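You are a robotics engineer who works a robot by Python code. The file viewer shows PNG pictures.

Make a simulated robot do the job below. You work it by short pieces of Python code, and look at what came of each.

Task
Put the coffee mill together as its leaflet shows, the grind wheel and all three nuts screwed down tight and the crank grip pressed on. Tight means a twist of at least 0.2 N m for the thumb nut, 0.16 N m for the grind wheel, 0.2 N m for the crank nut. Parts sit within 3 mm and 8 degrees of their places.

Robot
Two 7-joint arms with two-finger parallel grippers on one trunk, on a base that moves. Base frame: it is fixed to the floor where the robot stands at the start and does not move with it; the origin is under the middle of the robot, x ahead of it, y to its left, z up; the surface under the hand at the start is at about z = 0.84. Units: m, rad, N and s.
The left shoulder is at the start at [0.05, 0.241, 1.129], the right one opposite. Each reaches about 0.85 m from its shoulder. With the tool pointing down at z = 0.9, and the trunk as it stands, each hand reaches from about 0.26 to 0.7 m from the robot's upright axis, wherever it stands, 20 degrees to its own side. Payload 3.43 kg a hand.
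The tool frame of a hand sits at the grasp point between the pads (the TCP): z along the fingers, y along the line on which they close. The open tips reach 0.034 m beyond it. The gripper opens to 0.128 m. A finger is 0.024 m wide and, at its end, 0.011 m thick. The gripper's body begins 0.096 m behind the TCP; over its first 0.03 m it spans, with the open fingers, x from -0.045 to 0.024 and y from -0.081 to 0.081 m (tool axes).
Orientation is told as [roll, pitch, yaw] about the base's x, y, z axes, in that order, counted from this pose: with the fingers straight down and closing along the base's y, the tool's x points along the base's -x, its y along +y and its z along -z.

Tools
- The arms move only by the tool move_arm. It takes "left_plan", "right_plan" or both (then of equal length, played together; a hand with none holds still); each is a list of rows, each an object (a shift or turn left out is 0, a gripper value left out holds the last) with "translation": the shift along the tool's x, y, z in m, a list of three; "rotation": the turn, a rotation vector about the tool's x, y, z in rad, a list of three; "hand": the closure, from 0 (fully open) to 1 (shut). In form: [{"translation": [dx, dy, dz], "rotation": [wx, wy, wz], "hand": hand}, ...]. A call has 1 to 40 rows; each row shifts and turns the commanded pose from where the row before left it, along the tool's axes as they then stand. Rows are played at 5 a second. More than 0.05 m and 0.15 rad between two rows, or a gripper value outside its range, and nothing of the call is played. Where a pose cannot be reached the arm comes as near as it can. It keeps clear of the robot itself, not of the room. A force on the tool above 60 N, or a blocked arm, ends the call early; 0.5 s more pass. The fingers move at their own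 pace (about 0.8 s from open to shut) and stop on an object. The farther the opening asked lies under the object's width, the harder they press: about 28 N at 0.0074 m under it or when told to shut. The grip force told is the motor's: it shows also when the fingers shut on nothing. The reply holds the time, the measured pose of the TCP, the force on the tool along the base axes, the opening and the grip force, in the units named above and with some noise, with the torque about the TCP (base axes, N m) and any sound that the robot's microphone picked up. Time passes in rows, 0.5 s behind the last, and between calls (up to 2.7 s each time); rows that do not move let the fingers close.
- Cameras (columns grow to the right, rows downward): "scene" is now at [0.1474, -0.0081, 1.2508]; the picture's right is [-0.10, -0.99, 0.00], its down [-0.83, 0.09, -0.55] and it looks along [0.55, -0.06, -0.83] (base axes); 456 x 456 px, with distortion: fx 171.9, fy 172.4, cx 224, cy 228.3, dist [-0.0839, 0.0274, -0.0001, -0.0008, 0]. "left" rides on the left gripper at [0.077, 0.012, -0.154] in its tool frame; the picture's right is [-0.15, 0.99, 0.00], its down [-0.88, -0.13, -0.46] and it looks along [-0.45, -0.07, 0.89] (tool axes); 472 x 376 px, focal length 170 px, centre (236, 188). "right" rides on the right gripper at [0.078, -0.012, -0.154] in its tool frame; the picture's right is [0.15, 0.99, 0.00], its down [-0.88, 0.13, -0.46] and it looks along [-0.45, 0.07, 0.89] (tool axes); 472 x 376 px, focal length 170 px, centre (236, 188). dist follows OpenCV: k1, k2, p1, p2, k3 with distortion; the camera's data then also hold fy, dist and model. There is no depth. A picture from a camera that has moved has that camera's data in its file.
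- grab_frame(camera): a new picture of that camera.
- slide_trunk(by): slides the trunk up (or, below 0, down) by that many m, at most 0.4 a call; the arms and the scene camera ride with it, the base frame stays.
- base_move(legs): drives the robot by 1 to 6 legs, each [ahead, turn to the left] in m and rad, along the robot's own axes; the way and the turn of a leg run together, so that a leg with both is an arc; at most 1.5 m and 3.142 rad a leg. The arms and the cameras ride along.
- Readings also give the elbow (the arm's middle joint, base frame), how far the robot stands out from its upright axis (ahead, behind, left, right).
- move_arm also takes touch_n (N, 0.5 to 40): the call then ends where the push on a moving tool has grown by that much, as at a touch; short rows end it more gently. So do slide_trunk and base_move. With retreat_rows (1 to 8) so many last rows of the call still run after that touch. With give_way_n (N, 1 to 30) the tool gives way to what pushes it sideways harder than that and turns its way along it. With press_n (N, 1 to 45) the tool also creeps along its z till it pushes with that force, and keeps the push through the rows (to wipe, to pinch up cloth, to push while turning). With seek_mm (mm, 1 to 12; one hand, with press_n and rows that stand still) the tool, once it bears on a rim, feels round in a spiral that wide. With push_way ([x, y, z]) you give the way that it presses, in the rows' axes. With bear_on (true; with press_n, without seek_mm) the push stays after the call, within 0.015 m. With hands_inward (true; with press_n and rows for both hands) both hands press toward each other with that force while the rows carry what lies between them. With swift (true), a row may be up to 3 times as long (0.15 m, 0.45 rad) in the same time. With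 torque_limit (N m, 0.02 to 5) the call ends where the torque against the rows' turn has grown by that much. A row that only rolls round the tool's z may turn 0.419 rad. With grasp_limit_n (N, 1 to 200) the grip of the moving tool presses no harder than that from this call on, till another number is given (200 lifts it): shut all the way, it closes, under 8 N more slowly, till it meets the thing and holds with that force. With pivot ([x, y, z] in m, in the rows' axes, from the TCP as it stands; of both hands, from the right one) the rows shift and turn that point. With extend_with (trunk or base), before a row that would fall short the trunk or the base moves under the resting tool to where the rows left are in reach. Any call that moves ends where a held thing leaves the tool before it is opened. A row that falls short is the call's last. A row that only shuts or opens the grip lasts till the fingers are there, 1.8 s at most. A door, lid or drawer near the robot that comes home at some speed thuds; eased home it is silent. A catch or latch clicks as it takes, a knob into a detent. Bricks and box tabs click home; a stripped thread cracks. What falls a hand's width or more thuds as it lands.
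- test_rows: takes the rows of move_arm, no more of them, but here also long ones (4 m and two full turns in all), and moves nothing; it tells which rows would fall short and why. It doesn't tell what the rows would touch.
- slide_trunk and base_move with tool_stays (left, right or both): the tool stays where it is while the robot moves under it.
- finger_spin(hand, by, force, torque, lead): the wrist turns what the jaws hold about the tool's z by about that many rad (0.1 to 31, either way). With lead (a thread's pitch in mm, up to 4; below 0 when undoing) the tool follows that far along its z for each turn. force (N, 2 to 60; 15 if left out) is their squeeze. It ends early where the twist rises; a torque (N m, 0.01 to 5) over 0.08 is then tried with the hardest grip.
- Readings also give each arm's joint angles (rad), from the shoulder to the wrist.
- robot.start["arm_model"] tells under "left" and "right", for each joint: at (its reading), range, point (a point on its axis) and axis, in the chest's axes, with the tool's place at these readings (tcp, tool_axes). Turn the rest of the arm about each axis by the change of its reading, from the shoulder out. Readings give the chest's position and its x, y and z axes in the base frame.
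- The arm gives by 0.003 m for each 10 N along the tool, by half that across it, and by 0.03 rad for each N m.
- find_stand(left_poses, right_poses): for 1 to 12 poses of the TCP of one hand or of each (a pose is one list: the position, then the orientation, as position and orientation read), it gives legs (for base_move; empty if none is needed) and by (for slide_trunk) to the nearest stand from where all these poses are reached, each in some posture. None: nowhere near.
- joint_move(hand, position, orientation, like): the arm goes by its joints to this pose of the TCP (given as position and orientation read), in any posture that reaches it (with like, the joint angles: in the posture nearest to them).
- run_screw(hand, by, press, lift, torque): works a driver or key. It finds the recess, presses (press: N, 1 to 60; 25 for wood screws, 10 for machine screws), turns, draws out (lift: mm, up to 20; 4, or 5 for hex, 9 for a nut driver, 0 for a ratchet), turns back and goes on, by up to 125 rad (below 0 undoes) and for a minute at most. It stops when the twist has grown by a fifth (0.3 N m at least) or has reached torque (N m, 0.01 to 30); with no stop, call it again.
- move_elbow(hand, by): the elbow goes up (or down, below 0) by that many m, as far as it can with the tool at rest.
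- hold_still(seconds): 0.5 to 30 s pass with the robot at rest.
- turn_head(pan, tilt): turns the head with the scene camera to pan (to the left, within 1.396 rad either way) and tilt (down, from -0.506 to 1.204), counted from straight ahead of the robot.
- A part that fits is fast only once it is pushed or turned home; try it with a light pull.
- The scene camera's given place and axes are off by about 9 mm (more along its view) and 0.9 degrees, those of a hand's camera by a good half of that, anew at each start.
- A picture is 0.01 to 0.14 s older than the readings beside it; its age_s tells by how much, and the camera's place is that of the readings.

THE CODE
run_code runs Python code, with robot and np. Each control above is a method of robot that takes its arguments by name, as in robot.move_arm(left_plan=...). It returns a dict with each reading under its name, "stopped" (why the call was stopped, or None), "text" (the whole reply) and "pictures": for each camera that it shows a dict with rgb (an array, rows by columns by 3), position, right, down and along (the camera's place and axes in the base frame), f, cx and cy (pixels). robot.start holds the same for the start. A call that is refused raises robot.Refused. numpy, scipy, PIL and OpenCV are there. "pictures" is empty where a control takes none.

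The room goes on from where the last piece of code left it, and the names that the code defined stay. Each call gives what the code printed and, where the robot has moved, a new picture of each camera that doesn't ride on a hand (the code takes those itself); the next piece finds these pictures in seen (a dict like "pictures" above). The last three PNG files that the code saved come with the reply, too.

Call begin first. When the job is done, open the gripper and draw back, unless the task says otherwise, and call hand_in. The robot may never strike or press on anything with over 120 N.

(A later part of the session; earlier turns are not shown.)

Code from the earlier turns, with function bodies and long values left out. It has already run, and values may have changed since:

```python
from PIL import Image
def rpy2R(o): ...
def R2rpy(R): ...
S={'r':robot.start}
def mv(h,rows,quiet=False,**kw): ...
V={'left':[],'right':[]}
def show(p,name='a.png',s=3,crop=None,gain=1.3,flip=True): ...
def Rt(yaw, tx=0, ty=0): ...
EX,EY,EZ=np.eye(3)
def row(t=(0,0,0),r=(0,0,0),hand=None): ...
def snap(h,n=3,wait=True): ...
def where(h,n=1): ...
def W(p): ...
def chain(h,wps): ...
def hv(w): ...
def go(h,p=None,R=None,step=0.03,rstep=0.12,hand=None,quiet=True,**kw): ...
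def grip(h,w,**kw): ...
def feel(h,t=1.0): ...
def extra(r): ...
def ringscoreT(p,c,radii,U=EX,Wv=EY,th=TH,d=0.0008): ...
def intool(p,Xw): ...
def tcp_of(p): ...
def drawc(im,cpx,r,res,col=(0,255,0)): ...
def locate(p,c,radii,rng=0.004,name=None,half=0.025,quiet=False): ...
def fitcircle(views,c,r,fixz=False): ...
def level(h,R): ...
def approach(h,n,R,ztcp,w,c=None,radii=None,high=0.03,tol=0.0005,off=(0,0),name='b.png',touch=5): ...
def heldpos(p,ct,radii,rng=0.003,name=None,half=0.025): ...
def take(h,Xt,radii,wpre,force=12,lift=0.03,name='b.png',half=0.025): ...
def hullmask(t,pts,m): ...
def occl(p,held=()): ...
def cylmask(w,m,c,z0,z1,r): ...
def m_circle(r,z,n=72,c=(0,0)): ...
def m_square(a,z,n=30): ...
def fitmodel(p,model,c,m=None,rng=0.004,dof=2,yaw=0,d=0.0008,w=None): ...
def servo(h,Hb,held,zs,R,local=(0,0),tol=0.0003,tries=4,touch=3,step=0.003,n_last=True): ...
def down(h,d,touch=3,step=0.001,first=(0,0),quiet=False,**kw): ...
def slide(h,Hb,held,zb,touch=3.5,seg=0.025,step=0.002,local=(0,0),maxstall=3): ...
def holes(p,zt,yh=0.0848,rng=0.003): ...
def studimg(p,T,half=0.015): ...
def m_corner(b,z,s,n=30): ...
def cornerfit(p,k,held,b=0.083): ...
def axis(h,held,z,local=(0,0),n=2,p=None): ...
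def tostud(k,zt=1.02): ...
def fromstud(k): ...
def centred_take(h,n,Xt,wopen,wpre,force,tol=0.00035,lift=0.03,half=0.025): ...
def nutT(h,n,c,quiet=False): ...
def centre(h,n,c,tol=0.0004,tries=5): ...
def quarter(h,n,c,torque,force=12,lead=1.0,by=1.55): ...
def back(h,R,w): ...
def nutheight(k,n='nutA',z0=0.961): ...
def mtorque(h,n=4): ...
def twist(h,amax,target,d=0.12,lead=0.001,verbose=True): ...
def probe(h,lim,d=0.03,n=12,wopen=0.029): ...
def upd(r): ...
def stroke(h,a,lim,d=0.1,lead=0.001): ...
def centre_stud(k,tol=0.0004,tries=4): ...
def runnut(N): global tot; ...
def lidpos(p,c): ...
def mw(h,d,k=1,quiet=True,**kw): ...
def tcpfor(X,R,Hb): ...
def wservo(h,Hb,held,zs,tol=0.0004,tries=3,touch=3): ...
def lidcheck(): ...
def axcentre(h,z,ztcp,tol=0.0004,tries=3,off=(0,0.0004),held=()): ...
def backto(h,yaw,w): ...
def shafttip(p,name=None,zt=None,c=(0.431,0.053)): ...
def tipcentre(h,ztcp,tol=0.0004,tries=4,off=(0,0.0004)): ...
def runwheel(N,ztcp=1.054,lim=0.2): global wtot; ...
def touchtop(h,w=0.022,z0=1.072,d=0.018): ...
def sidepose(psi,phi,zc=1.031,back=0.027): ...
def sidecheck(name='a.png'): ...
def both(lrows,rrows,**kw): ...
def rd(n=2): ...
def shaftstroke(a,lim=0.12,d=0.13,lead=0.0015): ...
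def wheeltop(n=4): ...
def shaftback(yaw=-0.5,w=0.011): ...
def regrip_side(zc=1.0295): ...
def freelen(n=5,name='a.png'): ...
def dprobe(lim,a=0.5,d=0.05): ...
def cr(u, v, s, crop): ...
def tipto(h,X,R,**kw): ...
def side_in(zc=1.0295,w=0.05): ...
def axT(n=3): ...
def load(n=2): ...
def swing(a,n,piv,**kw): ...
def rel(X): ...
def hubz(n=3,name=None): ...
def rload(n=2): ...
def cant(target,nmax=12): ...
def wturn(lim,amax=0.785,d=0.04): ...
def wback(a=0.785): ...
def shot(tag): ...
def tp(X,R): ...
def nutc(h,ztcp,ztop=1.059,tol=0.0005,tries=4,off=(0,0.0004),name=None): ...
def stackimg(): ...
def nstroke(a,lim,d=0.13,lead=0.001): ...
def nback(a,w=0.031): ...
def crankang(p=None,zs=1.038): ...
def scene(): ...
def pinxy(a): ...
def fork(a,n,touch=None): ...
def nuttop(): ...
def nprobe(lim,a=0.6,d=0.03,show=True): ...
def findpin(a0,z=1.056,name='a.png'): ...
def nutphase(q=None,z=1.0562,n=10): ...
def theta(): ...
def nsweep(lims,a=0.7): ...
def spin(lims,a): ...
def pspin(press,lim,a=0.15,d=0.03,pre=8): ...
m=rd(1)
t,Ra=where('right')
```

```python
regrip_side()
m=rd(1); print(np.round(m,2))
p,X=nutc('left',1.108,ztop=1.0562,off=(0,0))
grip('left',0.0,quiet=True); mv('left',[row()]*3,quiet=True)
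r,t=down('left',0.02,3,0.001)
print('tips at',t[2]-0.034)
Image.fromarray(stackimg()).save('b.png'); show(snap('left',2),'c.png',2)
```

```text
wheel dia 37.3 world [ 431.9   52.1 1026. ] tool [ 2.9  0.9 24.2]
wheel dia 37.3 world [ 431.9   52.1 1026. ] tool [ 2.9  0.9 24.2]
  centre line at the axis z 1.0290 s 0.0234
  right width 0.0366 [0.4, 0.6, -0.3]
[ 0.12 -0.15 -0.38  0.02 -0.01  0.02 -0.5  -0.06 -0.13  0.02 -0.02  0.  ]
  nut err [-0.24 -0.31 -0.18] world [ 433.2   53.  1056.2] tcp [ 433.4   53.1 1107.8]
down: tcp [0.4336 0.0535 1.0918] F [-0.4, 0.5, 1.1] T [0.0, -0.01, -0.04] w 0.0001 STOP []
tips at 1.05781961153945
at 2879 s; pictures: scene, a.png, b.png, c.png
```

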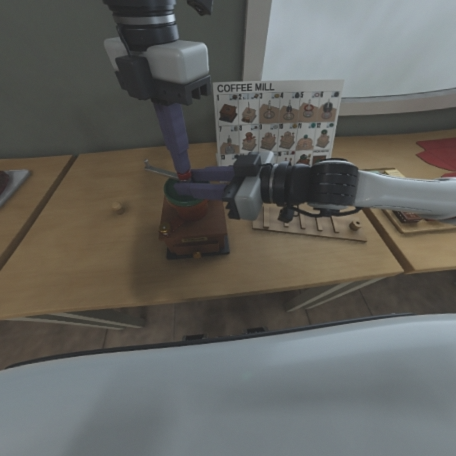

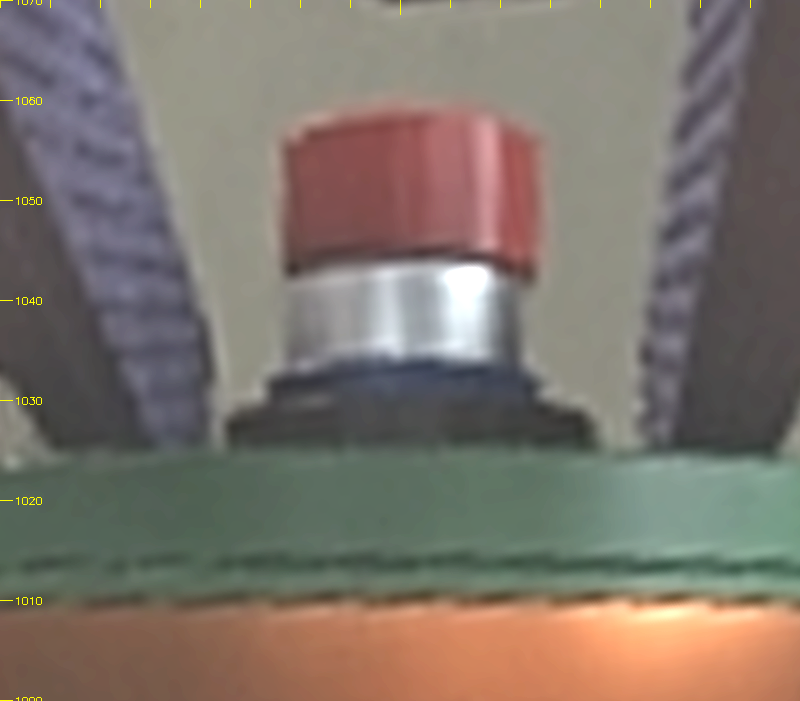

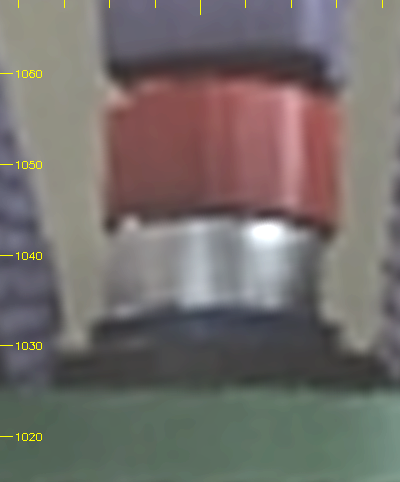

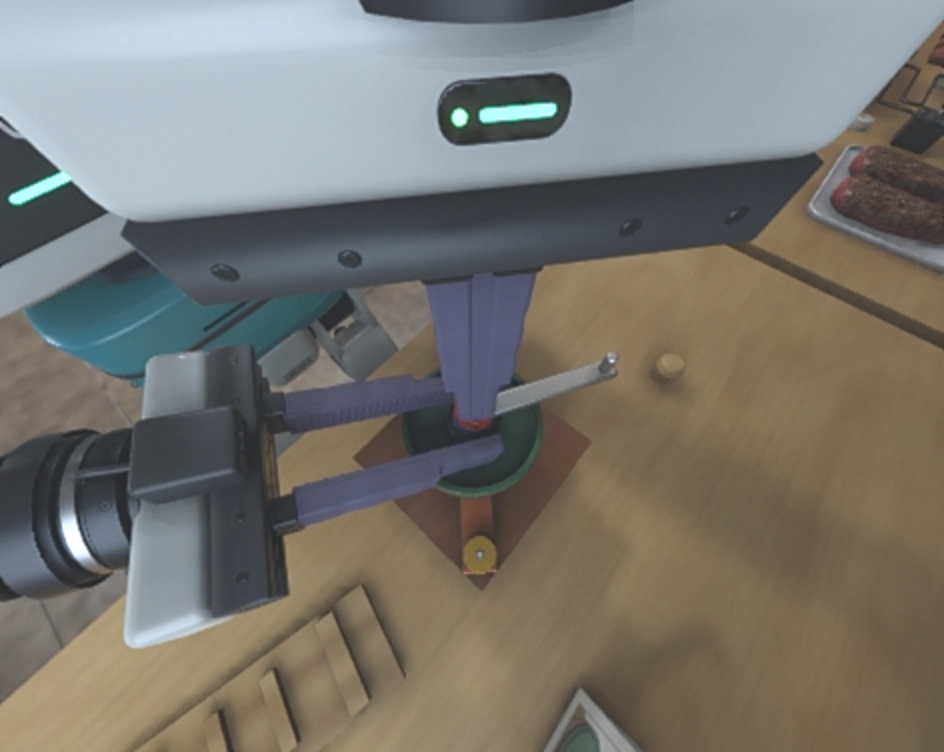

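```python
AXR=np.array([0.4322,0.0525])
def rtw(r=None,mean=False):
    r=S['r'] if r is None else r
    Fv=np.array(r['right_mean force'] if mean else r['right_contact_force']); t=np.array(r['right_position'])
    return r['right_torque'][2]+np.cross(np.r_[t[:2]-AXR,0],Fv)[2]
def rswing(a,lim=None,d=0.03,pv=None,dz=0,**kw):
    """turn the right hand about the vertical through the wheel; + = cw (tightening)"""
    t,Ra=where('right'); n=max(1,int(round(abs(a)/d))); y0=np.arctan2(Ra[1,2],Ra[0,2])
    pv=PVR if pv is None else pv
    ez=Ra.T@EZ
    if lim is not None: kw['torque_limit']=lim
    r=upd(robot.move_arm(right_plan=[row(ez*dz/n,-ez*a/n)]*n,pivot=[float(x) for x in pv],**kw))
    R2=rpy2R(r['right_orientation']); y1=np.arctan2(R2[1,2],R2[0,2])
    print('psi %.3f->%.3f'%(y0,y1),'lim',lim,'STOP' if r['stopped'] else 'free','twist %.3f'%rtw(r),'(Tz %.2f)'%r['right_torque'][2],'RF',r['right_contact_force'],'w',r['right_width'],'| LF',r['left_contact_force'],'LTz',r['left_torque'][2],'Lz',r['left_position'][2])
    return r,y0-y1
t,Ra=where('right'); s=(AXR-t[:2])@Ra[:2,2]/(Ra[:2,2]@Ra[:2,2]); PVR=np.array([0,0,s]); print(PVR,t+Ra@PVR)
r=mv('left',[row()]*10,press_n=40,bear_on=True)
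m=rd(2); print(np.round(m,2),S['r']['left_position'],S['r']['left_width'])
Image.fromarray(stackimg()).save('b.png')
```

```text
[0.    0.    0.024] [0.4328 0.0522 1.0289]
left t 2880.7 p [0.4325, 0.0531, 1.0925] o [0.008, 0.024, 2.446] F [-1.0, 2.4, 39.2] T [0.05, 0.07, 0.0] w 0.0001 g 20.8 stop None
   > left joints allow a turn about the tool's z of: [3.491, -2.967]
[-1.55  2.09 39.33  0.06  0.06 -0.06  1.91 -1.55  0.03  0.04 -0.01 -0.02] [0.4325, 0.0532, 1.0925] 0.0001
at 2882 s; pictures: scene, b.png
```

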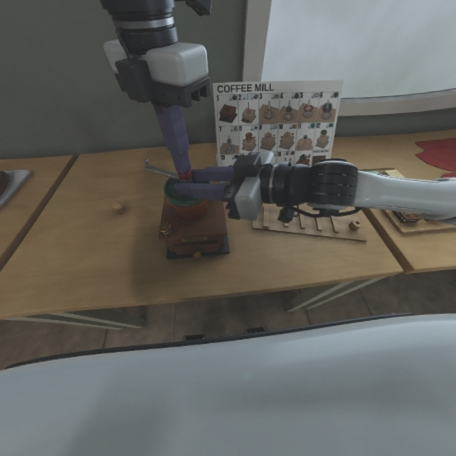

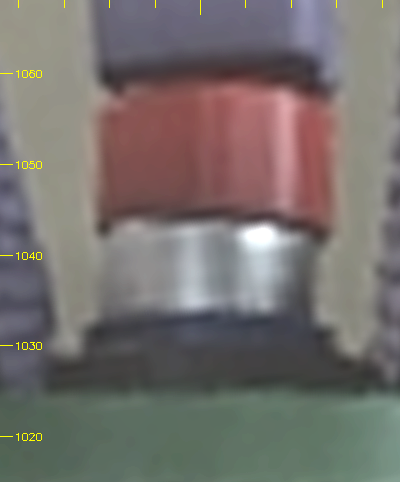

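```python
print('zero %.3f'%rtw())
for a in (-0.12,-0.12,0.12,0.12):
    r,tu=rswing(a,0.4)
    m=rd(1); print('    later twist %.3f'%rtw(mean=True),'L Tz',m[5])
```

```text
zero 0.045
psi 1.057->1.173 lim 0.4 free twist -0.058 (Tz -0.11) RF [1.7, -1.6, 0.6] w 0.0366 | LF [-1.9, 2.1, 38.1] LTz 0.01 Lz 1.0926
    later twist -0.004 L Tz 0.01
psi 1.173->1.301 lim 0.4 free twist 0.078 (Tz 0.00) RF [2.4, -3.0, 0.3] w 0.0356 | LF [-2.9, 2.1, 38.3] LTz -0.04 Lz 1.091
    later twist 0.073 L Tz -0.03
psi 1.301->1.185 lim 0.4 free twist 0.042 (Tz 0.01) RF [0.6, -1.8, -0.3] w 0.0356 | LF [-2.3, 2.7, 38.8] LTz -0.07 Lz 1.091
    later twist 0.056 L Tz -0.03
psi 1.186->1.068 lim 0.4 free twist 0.053 (Tz 0.00) RF [0.9, -3.0, -0.3] w 0.0356 | LF [-1.9, 2.6, 38.6] LTz -0.06 Lz 1.0916
    later twist 0.028 L Tz -0.05
at 2889 s; pictures: scene
```

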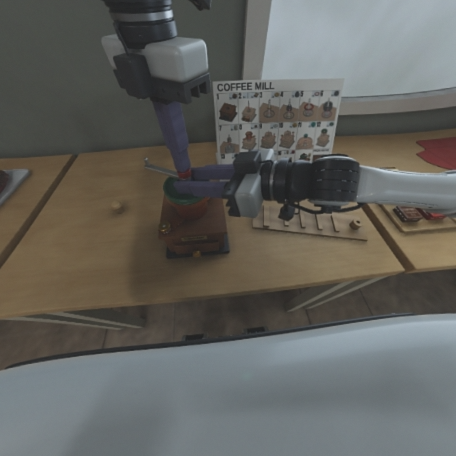

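```python
for sg in (-1,1):
    for lim in (0.08,0.12,0.16,0.2,0.25,0.3,0.36):
        rd(1); r,tu=rswing(sg*0.21,lim)
        if not r['stopped']: break
```

```text
psi 1.066->1.222 lim 0.08 STOP twist -0.054 (Tz -0.08) RF [0.2, -2.6, -0.7] w 0.0345 | LF [-0.7, 2.3, 38.2] LTz 0.0 Lz 1.0916
psi 1.220->1.421 lim 0.12 free twist -0.086 (Tz -0.14) RF [2.3, -0.1, 1.1] w 0.0346 | LF [-1.3, 0.4, 38.2] LTz 0.04 Lz 1.0913
psi 1.426->1.222 lim 0.08 free twist 0.018 (Tz -0.01) RF [1.4, 0.7, 0.1] w 0.0346 | LF [-2.3, 1.0, 38.5] LTz -0.03 Lz 1.0913
at 2898 s; pictures: scene
```

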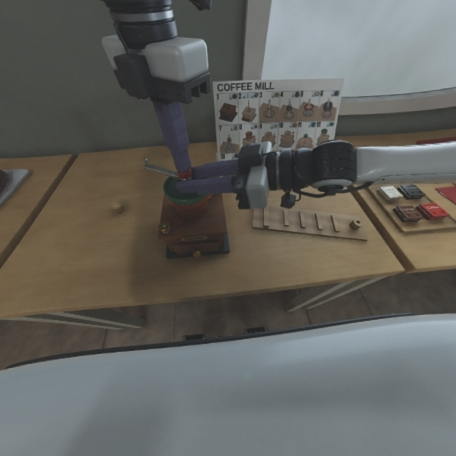

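```python
ims=[scene()]
for sg,l in ((1,(0.04,0.06,0.08,0.1,0.13,0.16)),(-1,(0.04,0.06,0.08,0.1,0.13,0.16)),(1,(0.04,0.06,0.08,0.1,0.13,0.16))):
    for lim in l:
        rd(2); print('z %.2f'%S['r']['right_torque'][2],end=' '); r,tu=rswing(sg*0.24 if sg>0 else -0.45,lim)
        if not r['stopped'] or (sg>0 and np.arctan2(*rpy2R(r['right_orientation'])[1::-1,2])<1.0): break
    ims.append(scene())
Image.fromarray(np.hstack(ims)).save('a.png')
```

```text
z -0.02 psi 1.219->1.002 lim 0.04 STOP twist -0.056 (Tz -0.08) RF [0.5, -1.0, -0.1] w 0.0346 | LF [-1.4, 1.3, 38.7] LTz 0.04 Lz 1.0913
z -0.07 psi 1.003->0.981 lim 0.06 STOP twist -0.056 (Tz -0.06) RF [0.6, 0.6, 0.3] w 0.0346 | LF [-0.7, 0.6, 38.1] LTz 0.0 Lz 1.0917
z -0.03 psi 0.982->0.989 lim 0.04 STOP twist 0.049 (Tz 0.05) RF [0.6, 1.0, -0.2] w 0.0346 | LF [0.3, -0.4, 37.3] LTz -0.04 Lz 1.0917
z 0.06 psi 0.987->0.999 lim 0.06 STOP twist 0.053 (Tz 0.05) RF [-0.1, -0.4, 0.7] w 0.0346 | LF [-0.6, -1.3, 37.6] LTz -0.04 Lz 1.0917
z 0.05 psi 0.996->1.060 lim 0.08 STOP twist -0.053 (Tz -0.03) RF [-0.9, 0.3, 0.8] w 0.0346 | LF [-0.2, -0.5, 38.8] LTz 0.04 Lz 1.0916
z 0.03 psi 1.060->1.369 lim 0.1 STOP twist 0.000 (Tz -0.01) RF [0.5, 0.3, -0.3] w 0.0346 | LF [0.2, 0.0, 39.9] LTz -0.01 Lz 1.0916
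z 0.02 psi 1.366->1.444 lim 0.13 STOP twist 0.055 (Tz 0.03) RF [1.1, 0.5, 0.2] w 0.0346 | LF [-1.8, 0.0, 40.0] LTz -0.04 Lz 1.0916
z -0.01 psi 1.440->1.509 lim 0.16 STOP twist 0.037 (Tz 0.01) RF [1.1, 1.1, -0.8] w 0.0346 | LF [-1.8, -0.1, 39.7] LTz -0.02 Lz 1.0916
z -0.02 psi 1.509->1.497 lim 0.04 STOP twist -0.101 (Tz -0.12) RF [0.8, 0.9, 0.1] w 0.0346 | LF [0.0, -0.8, 39.8] LTz 0.07 Lz 1.0916
z -0.07 psi 1.502->1.492 lim 0.06 STOP twist -0.056 (Tz -0.06) RF [0.2, 0.5, 0.6] w 0.0346 | LF [-1.1, -0.4, 40.5] LTz 0.03 Lz 1.0916
z -0.07 psi 1.492->1.484 lim 0.08 STOP twist -0.018 (Tz -0.03) RF [0.5, 0.3, -0.4] w 0.0346 | LF [-0.8, 0.3, 39.2] LTz 0.0 Lz 1.0916
z -0.04 psi 1.481->1.419 lim 0.1 STOP twist -0.056 (Tz -0.05) RF [-0.2, 0.2, -0.8] w 0.0346 | LF [-1.6, 0.0, 40.4] LTz 0.06 Lz 1.0916
z -0.05 psi 1.423->1.187 lim 0.13 free twist -0.011 (Tz 0.01) RF [-0.5, 1.1, 1.5] w 0.0346 | LF [-0.2, -0.4, 39.4] LTz -0.02 Lz 1.0916
at 2928 s; pictures: scene, a.png
```

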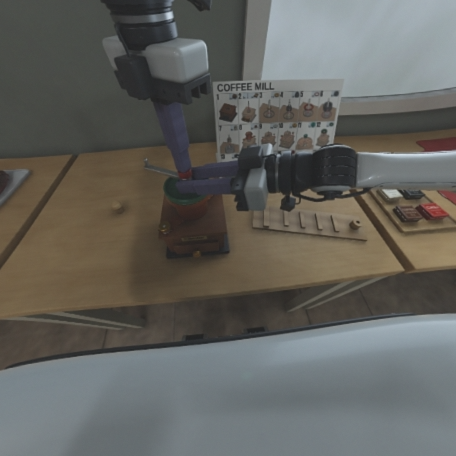

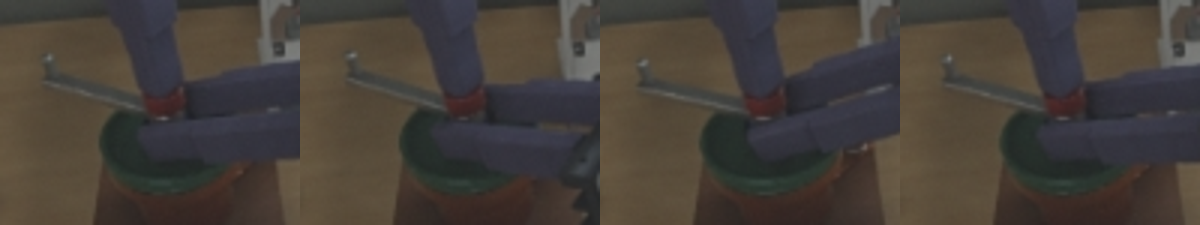

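```python
def psi_now():
    R2=rpy2R(S['r']['right_orientation']); return np.arctan2(R2[1,2],R2[0,2])
def rback(to=None):
    grip('right',0.044,quiet=True); a=np.pi/4 if to is None else to-psi_now()
    t,Ra=where('right'); ps=np.arctan2(Ra[1,2],Ra[0,2])+a
    R=Rt(ps,0,-(np.pi/2-0.3)); ez=Ra.T@EZ; n=10
    r=upd(robot.move_arm(right_plan=[row(r=ez*a/n)]*n,pivot=[float(x) for x in PVR]))
    t,Ra=where('right'); X=t+Ra@PVR; e=np.r_[AXR,1.0292]-X
    if np.linalg.norm(e)>0.0009: mw('right',e,2)
    t,Ra=where('right'); X=t+Ra@PVR
    grip('right',0.040,quiet=True); r=grip('right',0.0,quiet=True)
    print('   regrip psi %.3f'%psi_now(),'pivot',np.round(X*1000,1),'w',r['right_width'],'RF',r['right_contact_force'],'Tz',r['right_torque'][2],'LF',r['left_contact_force'])
ims=[stackimg()]; sc=[scene()]
r,tu=rswing(psi_now()-0.8,0.2); ims.append(stackimg()); sc.append(scene())
rback(); ims.append(stackimg()); sc.append(scene())
r,tu=rswing(psi_now()-0.8,0.2); ims.append(stackimg()); sc.append(scene())
Image.fromarray(np.hstack(ims)).save('a.png'); Image.fromarray(np.hstack(sc)).save('b.png')
```

```text
psi 1.188->0.799 lim 0.2 free twist 0.095 (Tz 0.13) RF [-0.8, 1.2, 0.6] w 0.0346 | LF [0.9, -0.2, 39.9] LTz -0.05 Lz 1.091
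   regrip psi 1.574 pivot [ 432.2   54.7 1029.4] w 0.0347 RF [1.6, 0.5, 0.8] Tz -0.07 LF [-1.1, 0.3, 39.8]
psi 1.574->0.805 lim 0.2 free twist 0.148 (Tz 0.12) RF [2.5, 0.7, 0.2] w 0.0344 | LF [-2.0, 0.1, 39.8] LTz -0.05 Lz 1.092
at 2953 s; pictures: scene, a.png, b.png
```

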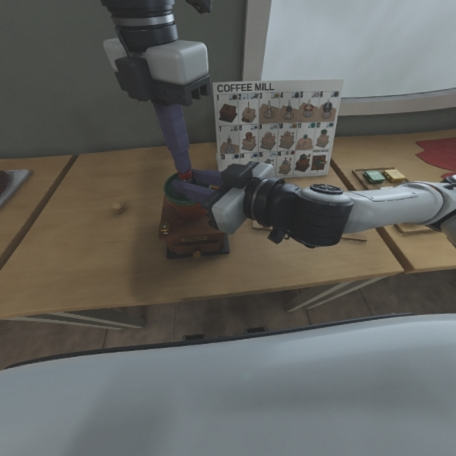

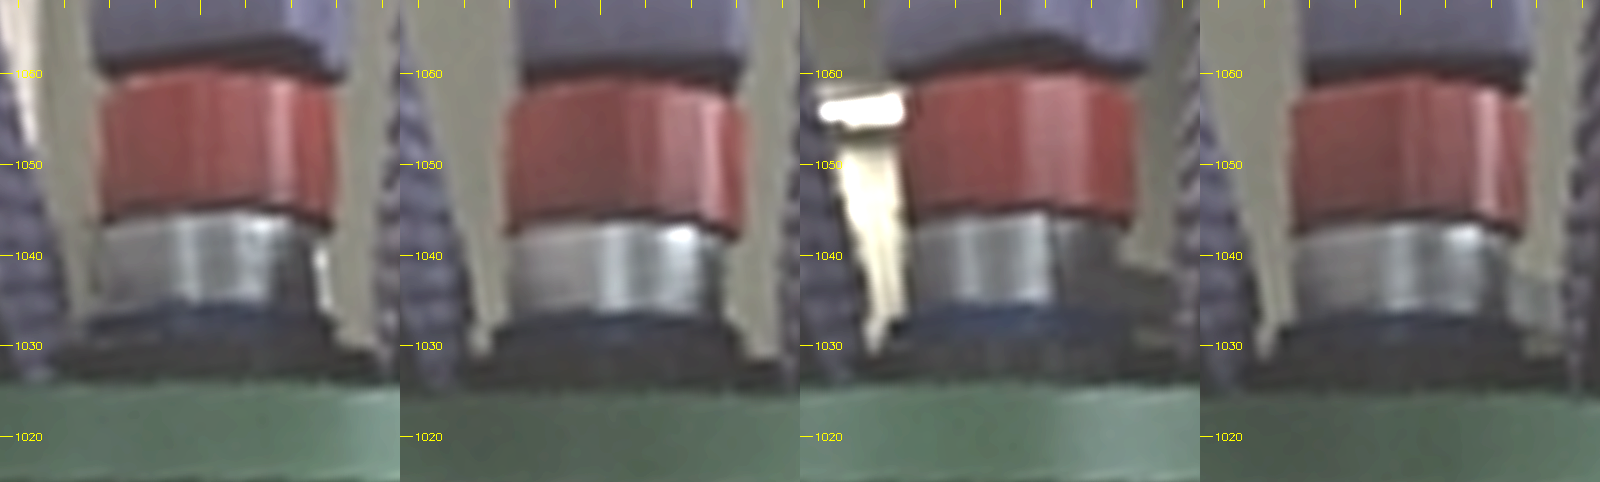

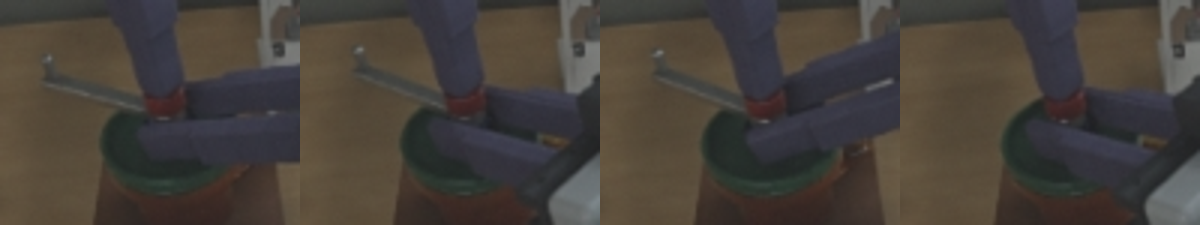

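```python
mw('left',[0,0,0.028],7); m=rd(1); print(np.round(m,2),S['r']['left_position'])
r,tu=rswing(psi_now()-1.3,0.25)
go('left',[0.4325,0.053,1.106],Rt(1.3+1.25),hand=hv(0.031),step=0.01)
p,X=nutc('left',1.083,ztop=1.0562)
ph=nutphase(p); print('nut phase',ph)
show(snap('left',2),'c.png',2); Image.fromarray(stackimg()).save('a.png')
```

```text
[-0.24 -0.22 -0.11  0.01  0.    0.03 -2.36 -0.06  1.64  0.04  0.16  0.06] [0.4346, 0.0549, 1.0986]
psi 0.807->1.298 lim 0.25 free twist -0.014 (Tz 0.08) RF [-4.2, 1.8, 2.4] w 0.0344 | LF [0.3, -0.5, -0.1] LTz 0.03 Lz 1.0985
  nut err [-0.76  0.09  0.16] world [ 433.4   52.1 1056.2] tcp [ 434.2   52.1 1083.2]
nut phase (np.float64(-0.2955038481719014), np.float64(0.10276631037982316))
at 2966 s; pictures: scene, c.png, a.png
```

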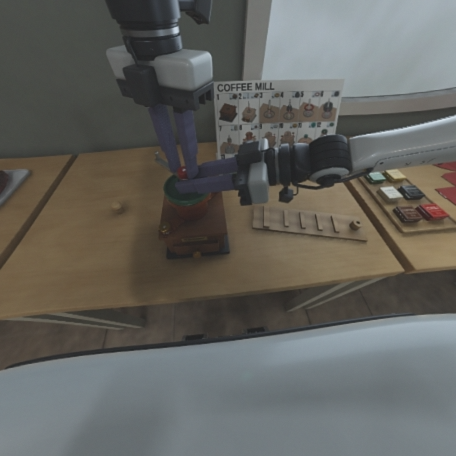

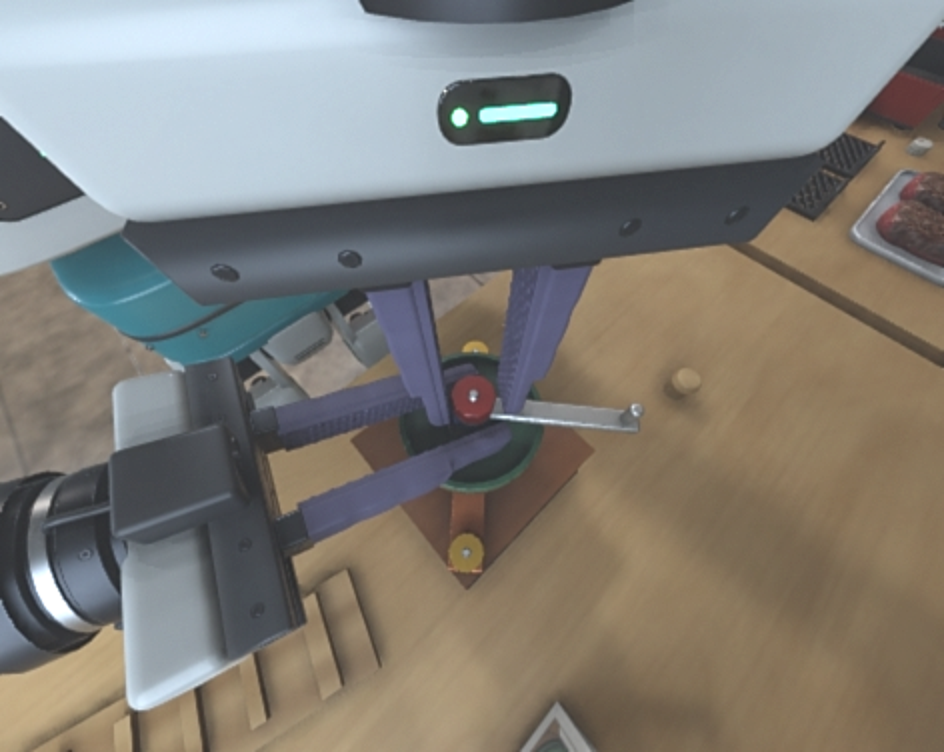

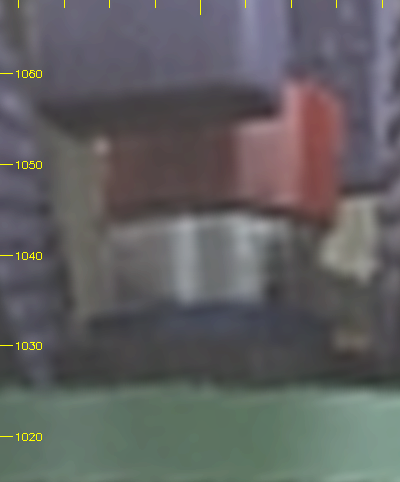

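```python
m=rd(2); print(np.round(m[6:],2))
mw('right',m[6:9]*np.array([0.00015,0.00015,0.0003]),1); m=rd(2); print(np.round(m[6:],2))
r=grip('left',0.0,quiet=True); m=rd(2); print('w',r['left_width'],np.round(m,2))
for lim in (0.05,0.08,0.11,0.14,0.18,0.22,0.28):
    m=rd(2); print('zero %.3f'%m[5],end=' '); r,tu=nprobe(lim,-0.36)
    if not r['stopped']: break
show(snap('left',2),'c.png',2)
```

```text
[-3.26  1.57  2.89  0.12  0.12  0.06]
[-2.4   1.05 -0.86  0.09  0.11  0.06]
w 0.0261 [ 0.32 -0.34  0.46  0.02 -0.02 -0.02 -2.33  1.03 -0.91  0.08  0.05  0.04]
zero 0.000 limit 0.05 turned -0.013 of -0.36 STOP end Tz L 0.07 R -0.05 w 0.0261 0.0344 Fz 0.5 -0.8 []
zero 0.070 limit 0.08 turned -0.011 of -0.36 STOP end Tz L 0.07 R 0.0 w 0.026 0.0344 Fz 0.8 -0.8 []
zero 0.080 limit 0.11 turned -0.016 of -0.36 STOP end Tz L 0.09 R -0.08 w 0.026 0.0344 Fz -0.1 -0.2 []
zero 0.085 limit 0.14 turned -0.026 of -0.36 STOP end Tz L 0.13 R -0.1 w 0.0257 0.0344 Fz 0.5 -0.8 []
zero 0.065 limit 0.18 turned -0.289 of -0.36 STOP end Tz L 0.1 R -0.06 w 0.024 0.0344 Fz -0.3 0.6 []
zero 0.045 limit 0.22 turned -0.038 of -0.36 STOP end Tz L 0.13 R -0.14 w 0.024 0.0344 Fz 0.2 -1.6 []
zero 0.055 limit 0.28 turned -0.354 of -0.36 free end Tz L -0.16 R 0.1 w 0.024 0.0344 Fz 0.7 1.0 []
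at 2991 s; pictures: scene, c.png
```

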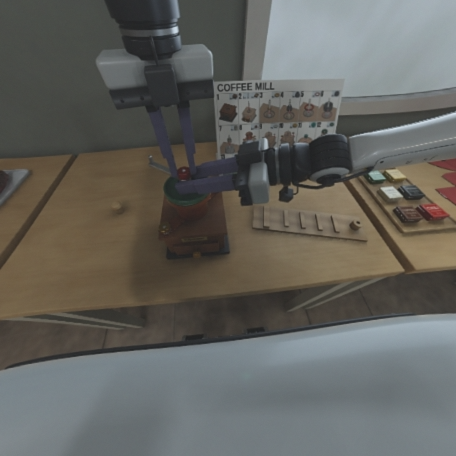

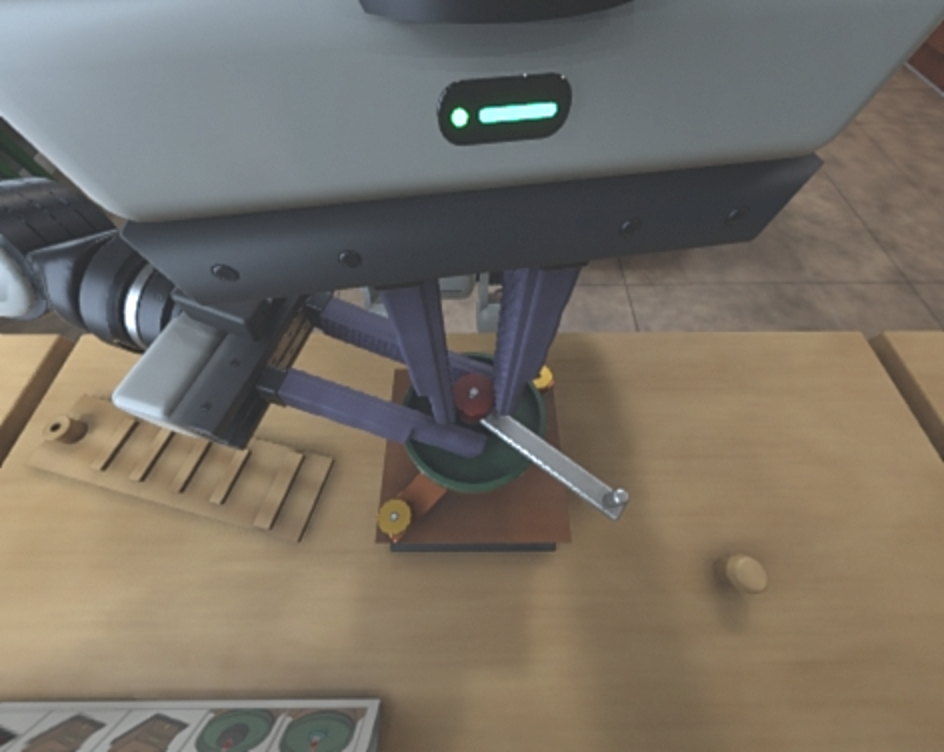

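```python
log=[]
def nstep(a,lim=0.35,n=2):
    r,tu=nprobe(lim,a,d=0.05); m=rd(n); print('        mean Tz L %.3f  R twist %.3f'%(m[5],m[11]+np.cross(np.r_[np.array(S['r']['right_position'][:2])-AXR,0],m[6:9])[2]),'yaw %.2f'%(S['r']['left_orientation'][2]%(2*np.pi))); return r,tu,m
m=rd(2); print(np.round(m,2))
for i in range(6):
    r,tu,m=nstep(-0.2); log.append((tu,m[5]))
    if r['stopped']: break
show(snap('left',2),'c.png',2); Image.fromarray(stackimg()).save('a.png')
```

```text
[-0.23  2.49  0.07  0.11 -0.   -0.05  0.73 -1.99 -0.3   0.08  0.   -0.02]
limit 0.35 turned -0.188 of -0.20 free end Tz L -0.15 R 0.05 w 0.024 0.0344 Fz -0.7 0.5 []
        mean Tz L -0.045  R twist 0.049 yaw 3.49
limit 0.35 turned -0.197 of -0.20 free end Tz L -0.11 R 0.11 w 0.024 0.0344 Fz 0.5 0.8 []
        mean Tz L -0.045  R twist 0.028 yaw 3.69
limit 0.35 turned -0.199 of -0.20 free end Tz L -0.08 R 0.05 w 0.024 0.0344 Fz 1.4 0.7 []
        mean Tz L -0.065  R twist 0.035 yaw 3.89
limit 0.35 turned -0.196 of -0.20 free end Tz L -0.09 R 0.03 w 0.024 0.0344 Fz 0.5 1.5 []
        mean Tz L -0.035  R twist 0.043 yaw 4.09
limit 0.35 turned -0.195 of -0.20 free end Tz L -0.1 R 0.07 w 0.024 0.0344 Fz 0.4 0.1 []
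        mean Tz L -0.035  R twist 0.043 yaw 4.29
limit 0.35 turned -0.197 of -0.20 free end Tz L -0.05 R 0.01 w 0.024 0.0344 Fz 0.7 -1.8 []
        mean Tz L -0.035  R twist 0.034 yaw 4.48
at 3006 s; pictures: scene, c.png, a.png
```

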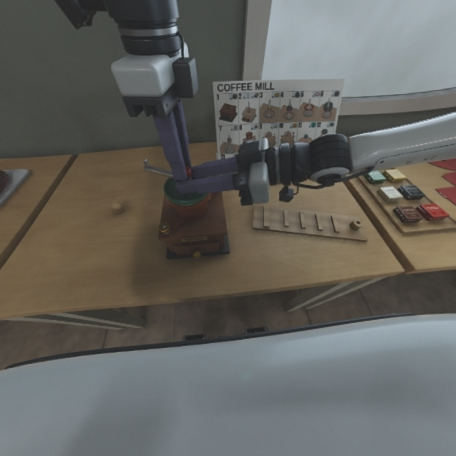

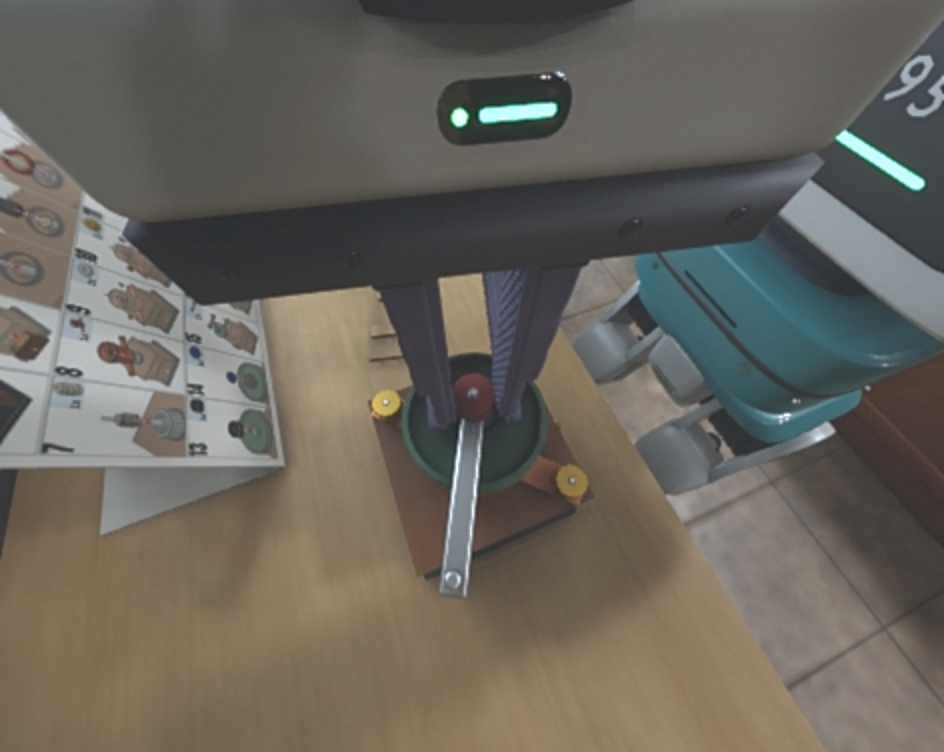

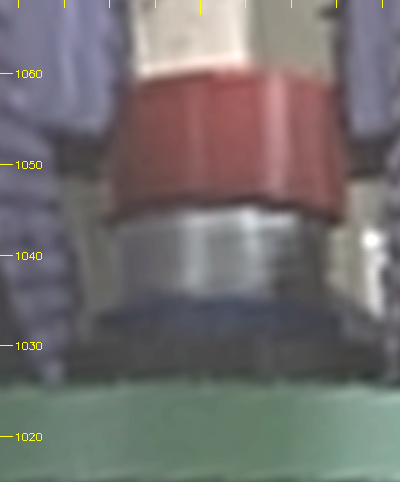

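```python
grip('left',0.031,quiet=True); mv('left',[row()]*2,quiet=True)
mv('left',[row(r=[0,0,2.513/8])]*8,quiet=True)
p,X=nutc('left',1.0835,ztop=1.0565)
r=grip('left',0.0,quiet=True); print(r['left_width'],r['left_contact_force'])
for i in range(5):
    r,tu=nprobe(0.2,-0.5,d=0.08)
    if r['stopped']: break
print(S['r']['left_orientation'])
show(snap('left',2),'c.png',2); Image.fromarray(stackimg()).save('a.png')
```

```text
nut err [-0.36  0.34  0.45] world [ 432.6   53.1 1056.5] tcp [ 433.3   53.3 1083.9]
0.025 [-1.6, -1.0, 0.1]
limit 0.20 turned -0.493 of -0.50 free end Tz L -0.06 R 0.09 w 0.0243 0.0344 Fz 0.1 0.5 []
limit 0.20 turned -0.503 of -0.50 free end Tz L -0.08 R 0.03 w 0.0243 0.0344 Fz 0.3 -0.4 []
limit 0.20 turned -0.502 of -0.50 free end Tz L -0.05 R 0.01 w 0.0243 0.0344 Fz 2.2 -0.2 []
limit 0.20 turned -0.499 of -0.50 free end Tz L -0.03 R 0.0 w 0.0243 0.0344 Fz 0.8 -0.2 []
limit 0.20 turned -0.498 of -0.50 free end Tz L -0.01 R -0.05 w 0.0243 0.0344 Fz -0.4 0.1 []
[0.006, 0.001, -1.81]
at 3021 s; pictures: scene, c.png, a.png
```

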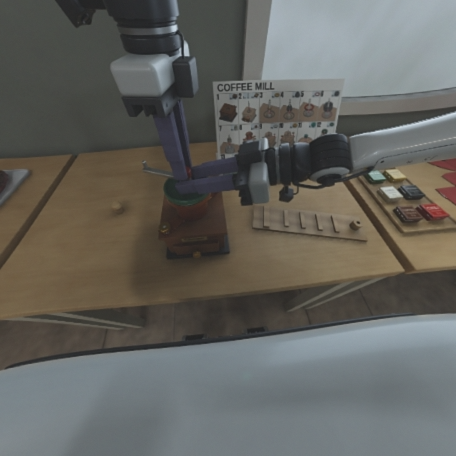

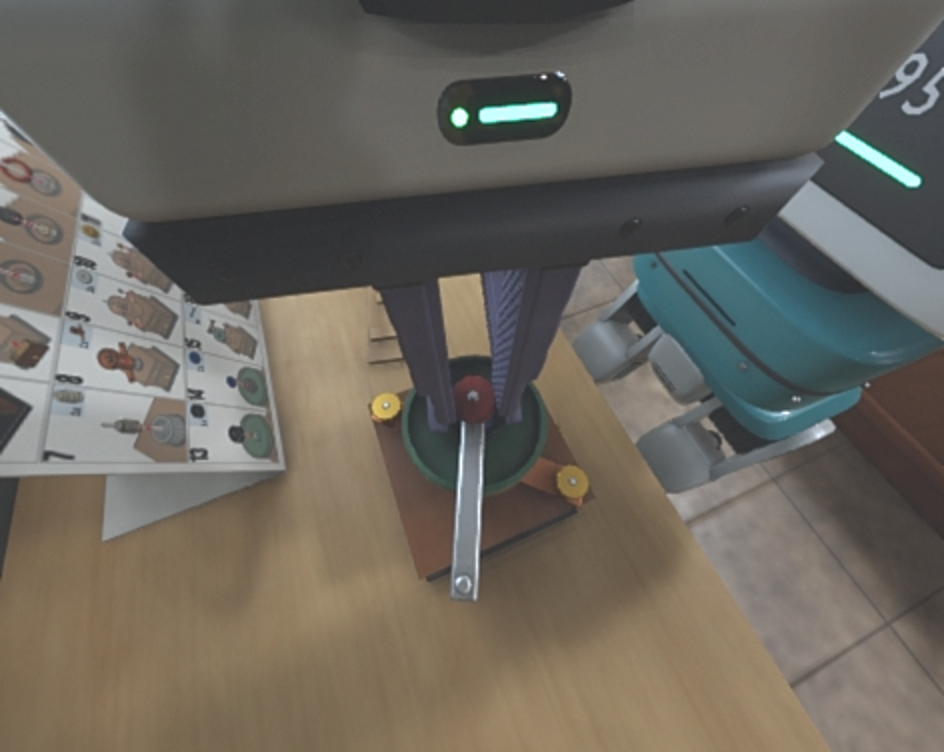

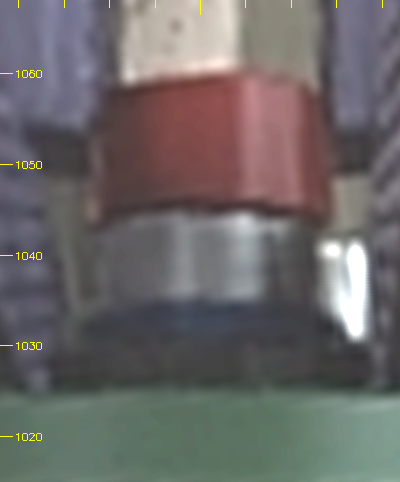

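```python
grip('left',0.031,quiet=True); mv('left',[row()]*2,quiet=True)
mw('left',[0,0,0.024],4); go('left',[0.433,0.053,1.106],Rt(2.5),step=0.01,rstep=0.14)
def presstip(n=45):
    p,X=nutc('left',1.104,ztop=1.057,off=(0,0))
    grip('left',0.0,quiet=True); mv('left',[row()]*3,quiet=True)
    r,t=down('left',0.016,3,0.001,quiet=True); print('tips at %.4f'%(t[2]-0.034),'STOP' if r['stopped'] else 'free')
    r=mv('left',[row()]*12,press_n=n,bear_on=True,quiet=True); print('LF',r['left_contact_force'],r['left_position'])
presstip()
m=rd(2); print(np.round(m,2))
rback(1.3)
Image.fromarray(stackimg()).save('a.png')
```

```text
nut err [ 0.15 -0.3   0.23] world [ 432.1   52.  1057. ] tcp [ 431.9   52.  1104.2]
tips at 1.0581 STOP
LF [-2.3, 2.8, 45.2] [0.4298, 0.0518, 1.0909]
[-2.45  3.19 45.24  0.15  0.02 -0.02  3.82 -1.12 -3.16  0.1  -0.03  0.02]
   regrip psi 1.300 pivot [ 432.4   52.7 1028.5] w 0.0342 RF [0.9, 0.0, -0.9] Tz 0.02 LF [-0.5, 2.1, 44.5]
at 3044 s; pictures: scene, a.png
```

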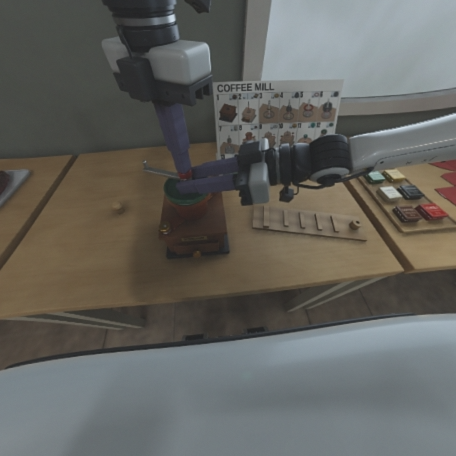

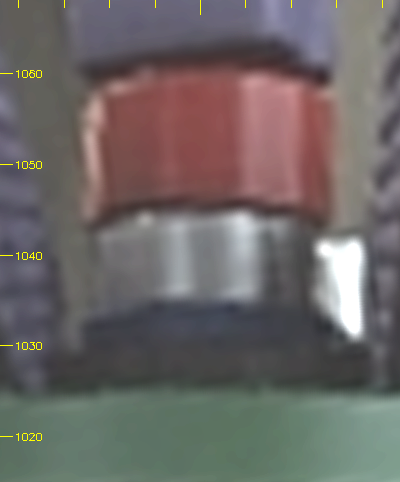

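```python
ims=[stackimg()]
for lim in (0.06,0.09,0.12,0.15,0.18,0.22,0.26):
    m=rd(2); print('z %.2f'%m[11],end=' '); r,tu=rswing(psi_now()-0.8,lim)
    if not r['stopped']: break
ims.append(stackimg())
Image.fromarray(np.hstack(ims)).save('a.png')
```

```text
z -0.04 psi 1.300->1.275 lim 0.06 STOP twist -0.062 (Tz -0.09) RF [1.4, 0.4, 0.1] w 0.0342 | LF [-1.8, 1.8, 43.8] LTz -0.02 Lz 1.0912
z -0.08 psi 1.277->1.217 lim 0.09 STOP twist -0.046 (Tz -0.06) RF [0.9, 0.6, 0.5] w 0.0342 | LF [-2.0, 1.0, 44.9] LTz -0.03 Lz 1.0912
z -0.07 psi 1.218->1.204 lim 0.12 STOP twist -0.083 (Tz -0.12) RF [1.8, 0.1, 0.3] w 0.0342 | LF [-1.1, 2.3, 44.6] LTz 0.02 Lz 1.0912
z -0.09 psi 1.206->1.152 lim 0.15 STOP twist -0.165 (Tz -0.17) RF [0.9, 1.5, -0.2] w 0.0342 | LF [-1.2, 2.0, 43.7] LTz -0.01 Lz 1.0912
z -0.12 psi 1.154->1.097 lim 0.18 STOP twist -0.066 (Tz -0.11) RF [2.0, -0.3, 0.0] w 0.0342 | LF [-2.1, 1.4, 44.0] LTz 0.01 Lz 1.0912
z -0.08 psi 1.100->0.810 lim 0.22 free twist 0.184 (Tz 0.13) RF [1.5, -1.6, -0.3] w 0.0342 | LF [-1.0, 0.9, 44.3] LTz -0.04 Lz 1.0912
at 3060 s; pictures: scene, a.png
```

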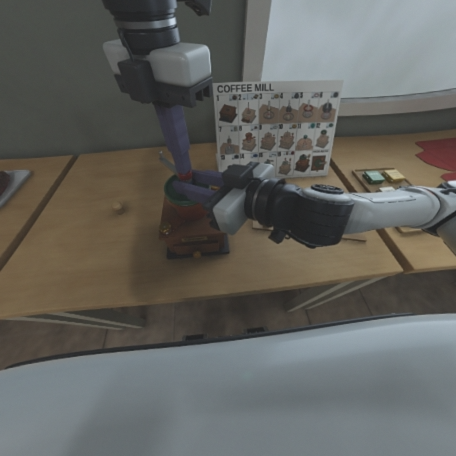

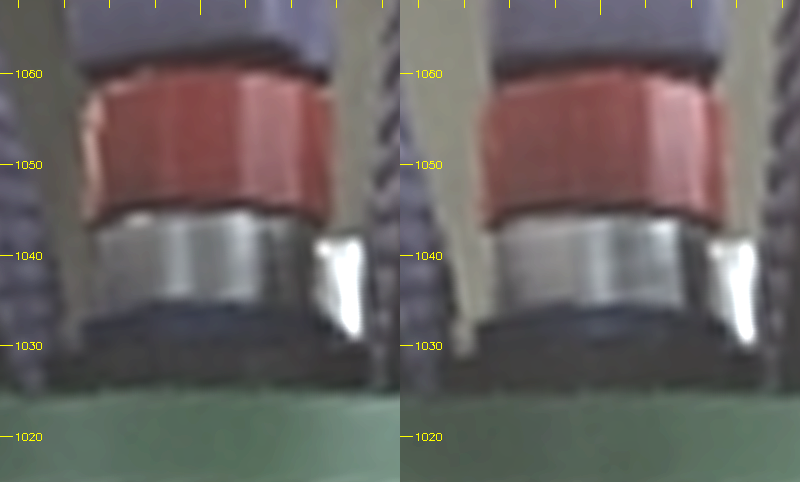

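```python
def rback(to=None,zc=1.0292):
    m=rd(1)
    if m[8]>4: mw('right',[0,0,min(0.006,m[8]*0.00025)],1)
    grip('right',0.046,quiet=True); a=np.pi/4 if to is None else to-psi_now()
    t,Ra=where('right'); X=t+Ra@PVR; e=np.r_[AXR,zc]-X
    if np.linalg.norm(e)>0.0012: mw('right',e,2)
    t,Ra=where('right'); ez=Ra.T@EZ; n=10
    r=upd(robot.move_arm(right_plan=[row(r=ez*a/n)]*n,pivot=[float(x) for x in PVR]))
    t,Ra=where('right'); X=t+Ra@PVR; e=np.r_[AXR,zc]-X
    if np.linalg.norm(e)>0.0009: mw('right',e,2)
    t,Ra=where('right'); X=t+Ra@PVR
    grip('right',0.040,quiet=True); r=grip('right',0.0,quiet=True)
    print('   regrip psi %.3f'%psi_now(),'pivot',np.round(X*1000,1),'w',r['right_width'],'RF',r['right_contact_force'],'Tz',r['right_torque'][2],'LF',r['left_contact_force'])
def pz():
    t,Ra=where('right'); return (t+Ra@PVR)[2]
rback(psi_now()+np.pi/4,1.032)
r=mw('left',[0,0,-0.0025],3); m=rd(1); print('L',np.round(m[:3],1),S['r']['left_position'])
print('pz %.4f'%pz())
for k in range(2):
    mw('right',[0,0,-0.0017],2); m=rd(1); print('R',np.round(m[6:],2),'L',np.round(m[:3],1),'pz %.4f'%pz())
Image.fromarray(stackimg()).save('a.png'); print('pz %.4f'%pz(),S['r']['right_mean force'])
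```

```text
regrip psi 1.601 pivot [ 432.5   53.  1030.8] w 0.0344 RF [-0.5, 0.8, 0.0] Tz 0.03 LF [0.4, 0.1, 45.8]
L [ 1.7  0.7 49.4] [0.4305, 0.0507, 1.0904]
pz 1.0322
R [-1.32 -1.77  2.53  0.02 -0.11  0.05] L [ 2.4  0.7 49.2] pz 1.0318
R [-1.29 -0.14  6.49 -0.05 -0.12  0.05] L [ 2.   0.4 48.6] pz 1.0305
pz 1.0305 [-1.3, 0.6, 6.16]
at 3070 s; pictures: scene, a.png
```

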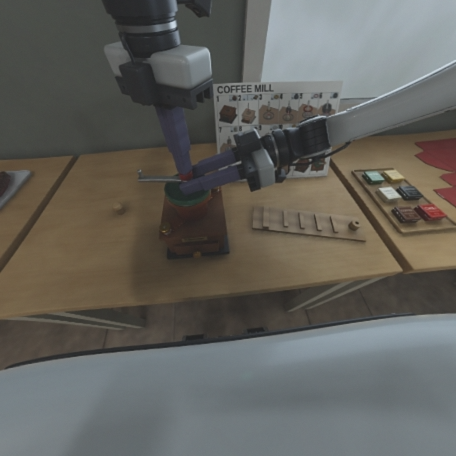

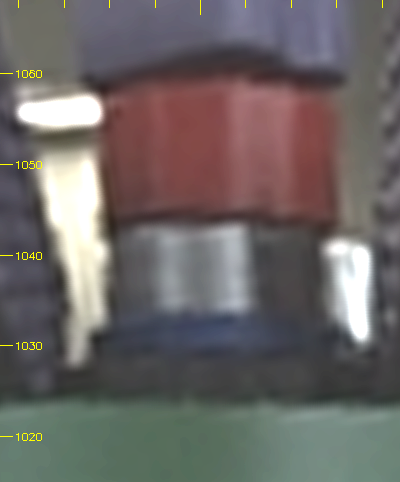

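```python
r=mw('left',[0,0,-0.002],3); m=rd(1); print('L',np.round(m[:3],1),S['r']['left_position'])
def pswing(a,press=18,lim=0.45,pre=0,d=0.04):
    t,Ra=where('right'); n=max(1,int(round(abs(a)/d))); y0=np.arctan2(Ra[1,2],Ra[0,2]); ez=Ra.T@EZ
    r=upd(robot.move_arm(right_plan=[row()]*pre+[row(r=-ez*a/n)]*n,pivot=[float(x) for x in PVR],press_n=press,push_way=[float(-x) for x in ez],torque_limit=lim))
    print('psi %.3f->%.3f'%(y0,psi_now()),'STOP' if r['stopped'] else 'free','twist %.3f'%rtw(r),'(Tz %.2f)'%r['right_torque'][2],'RF',r['right_contact_force'],'w',r['right_width'],'| LF',r['left_contact_force'],'LTz',r['left_torque'][2],'Lz',r['left_position'][2],'pz %.4f'%pz())
    return r
ims=[stackimg()]
r=pswing(0.16,15,pre=4); ims.append(stackimg())
Image.fromarray(np.hstack(ims)).save('a.png')
```

```text
L [-0.8 -0.3 52.7] [0.4306, 0.0508, 1.0905]
psi 1.601->1.452 free twist 0.350 (Tz 0.33) RF [0.9, 0.1, 13.7] w 0.0344 | LF [-0.6, -0.1, 54.8] LTz -0.03 Lz 1.0921 pz 1.0306
at 3075 s; pictures: scene, a.png
```

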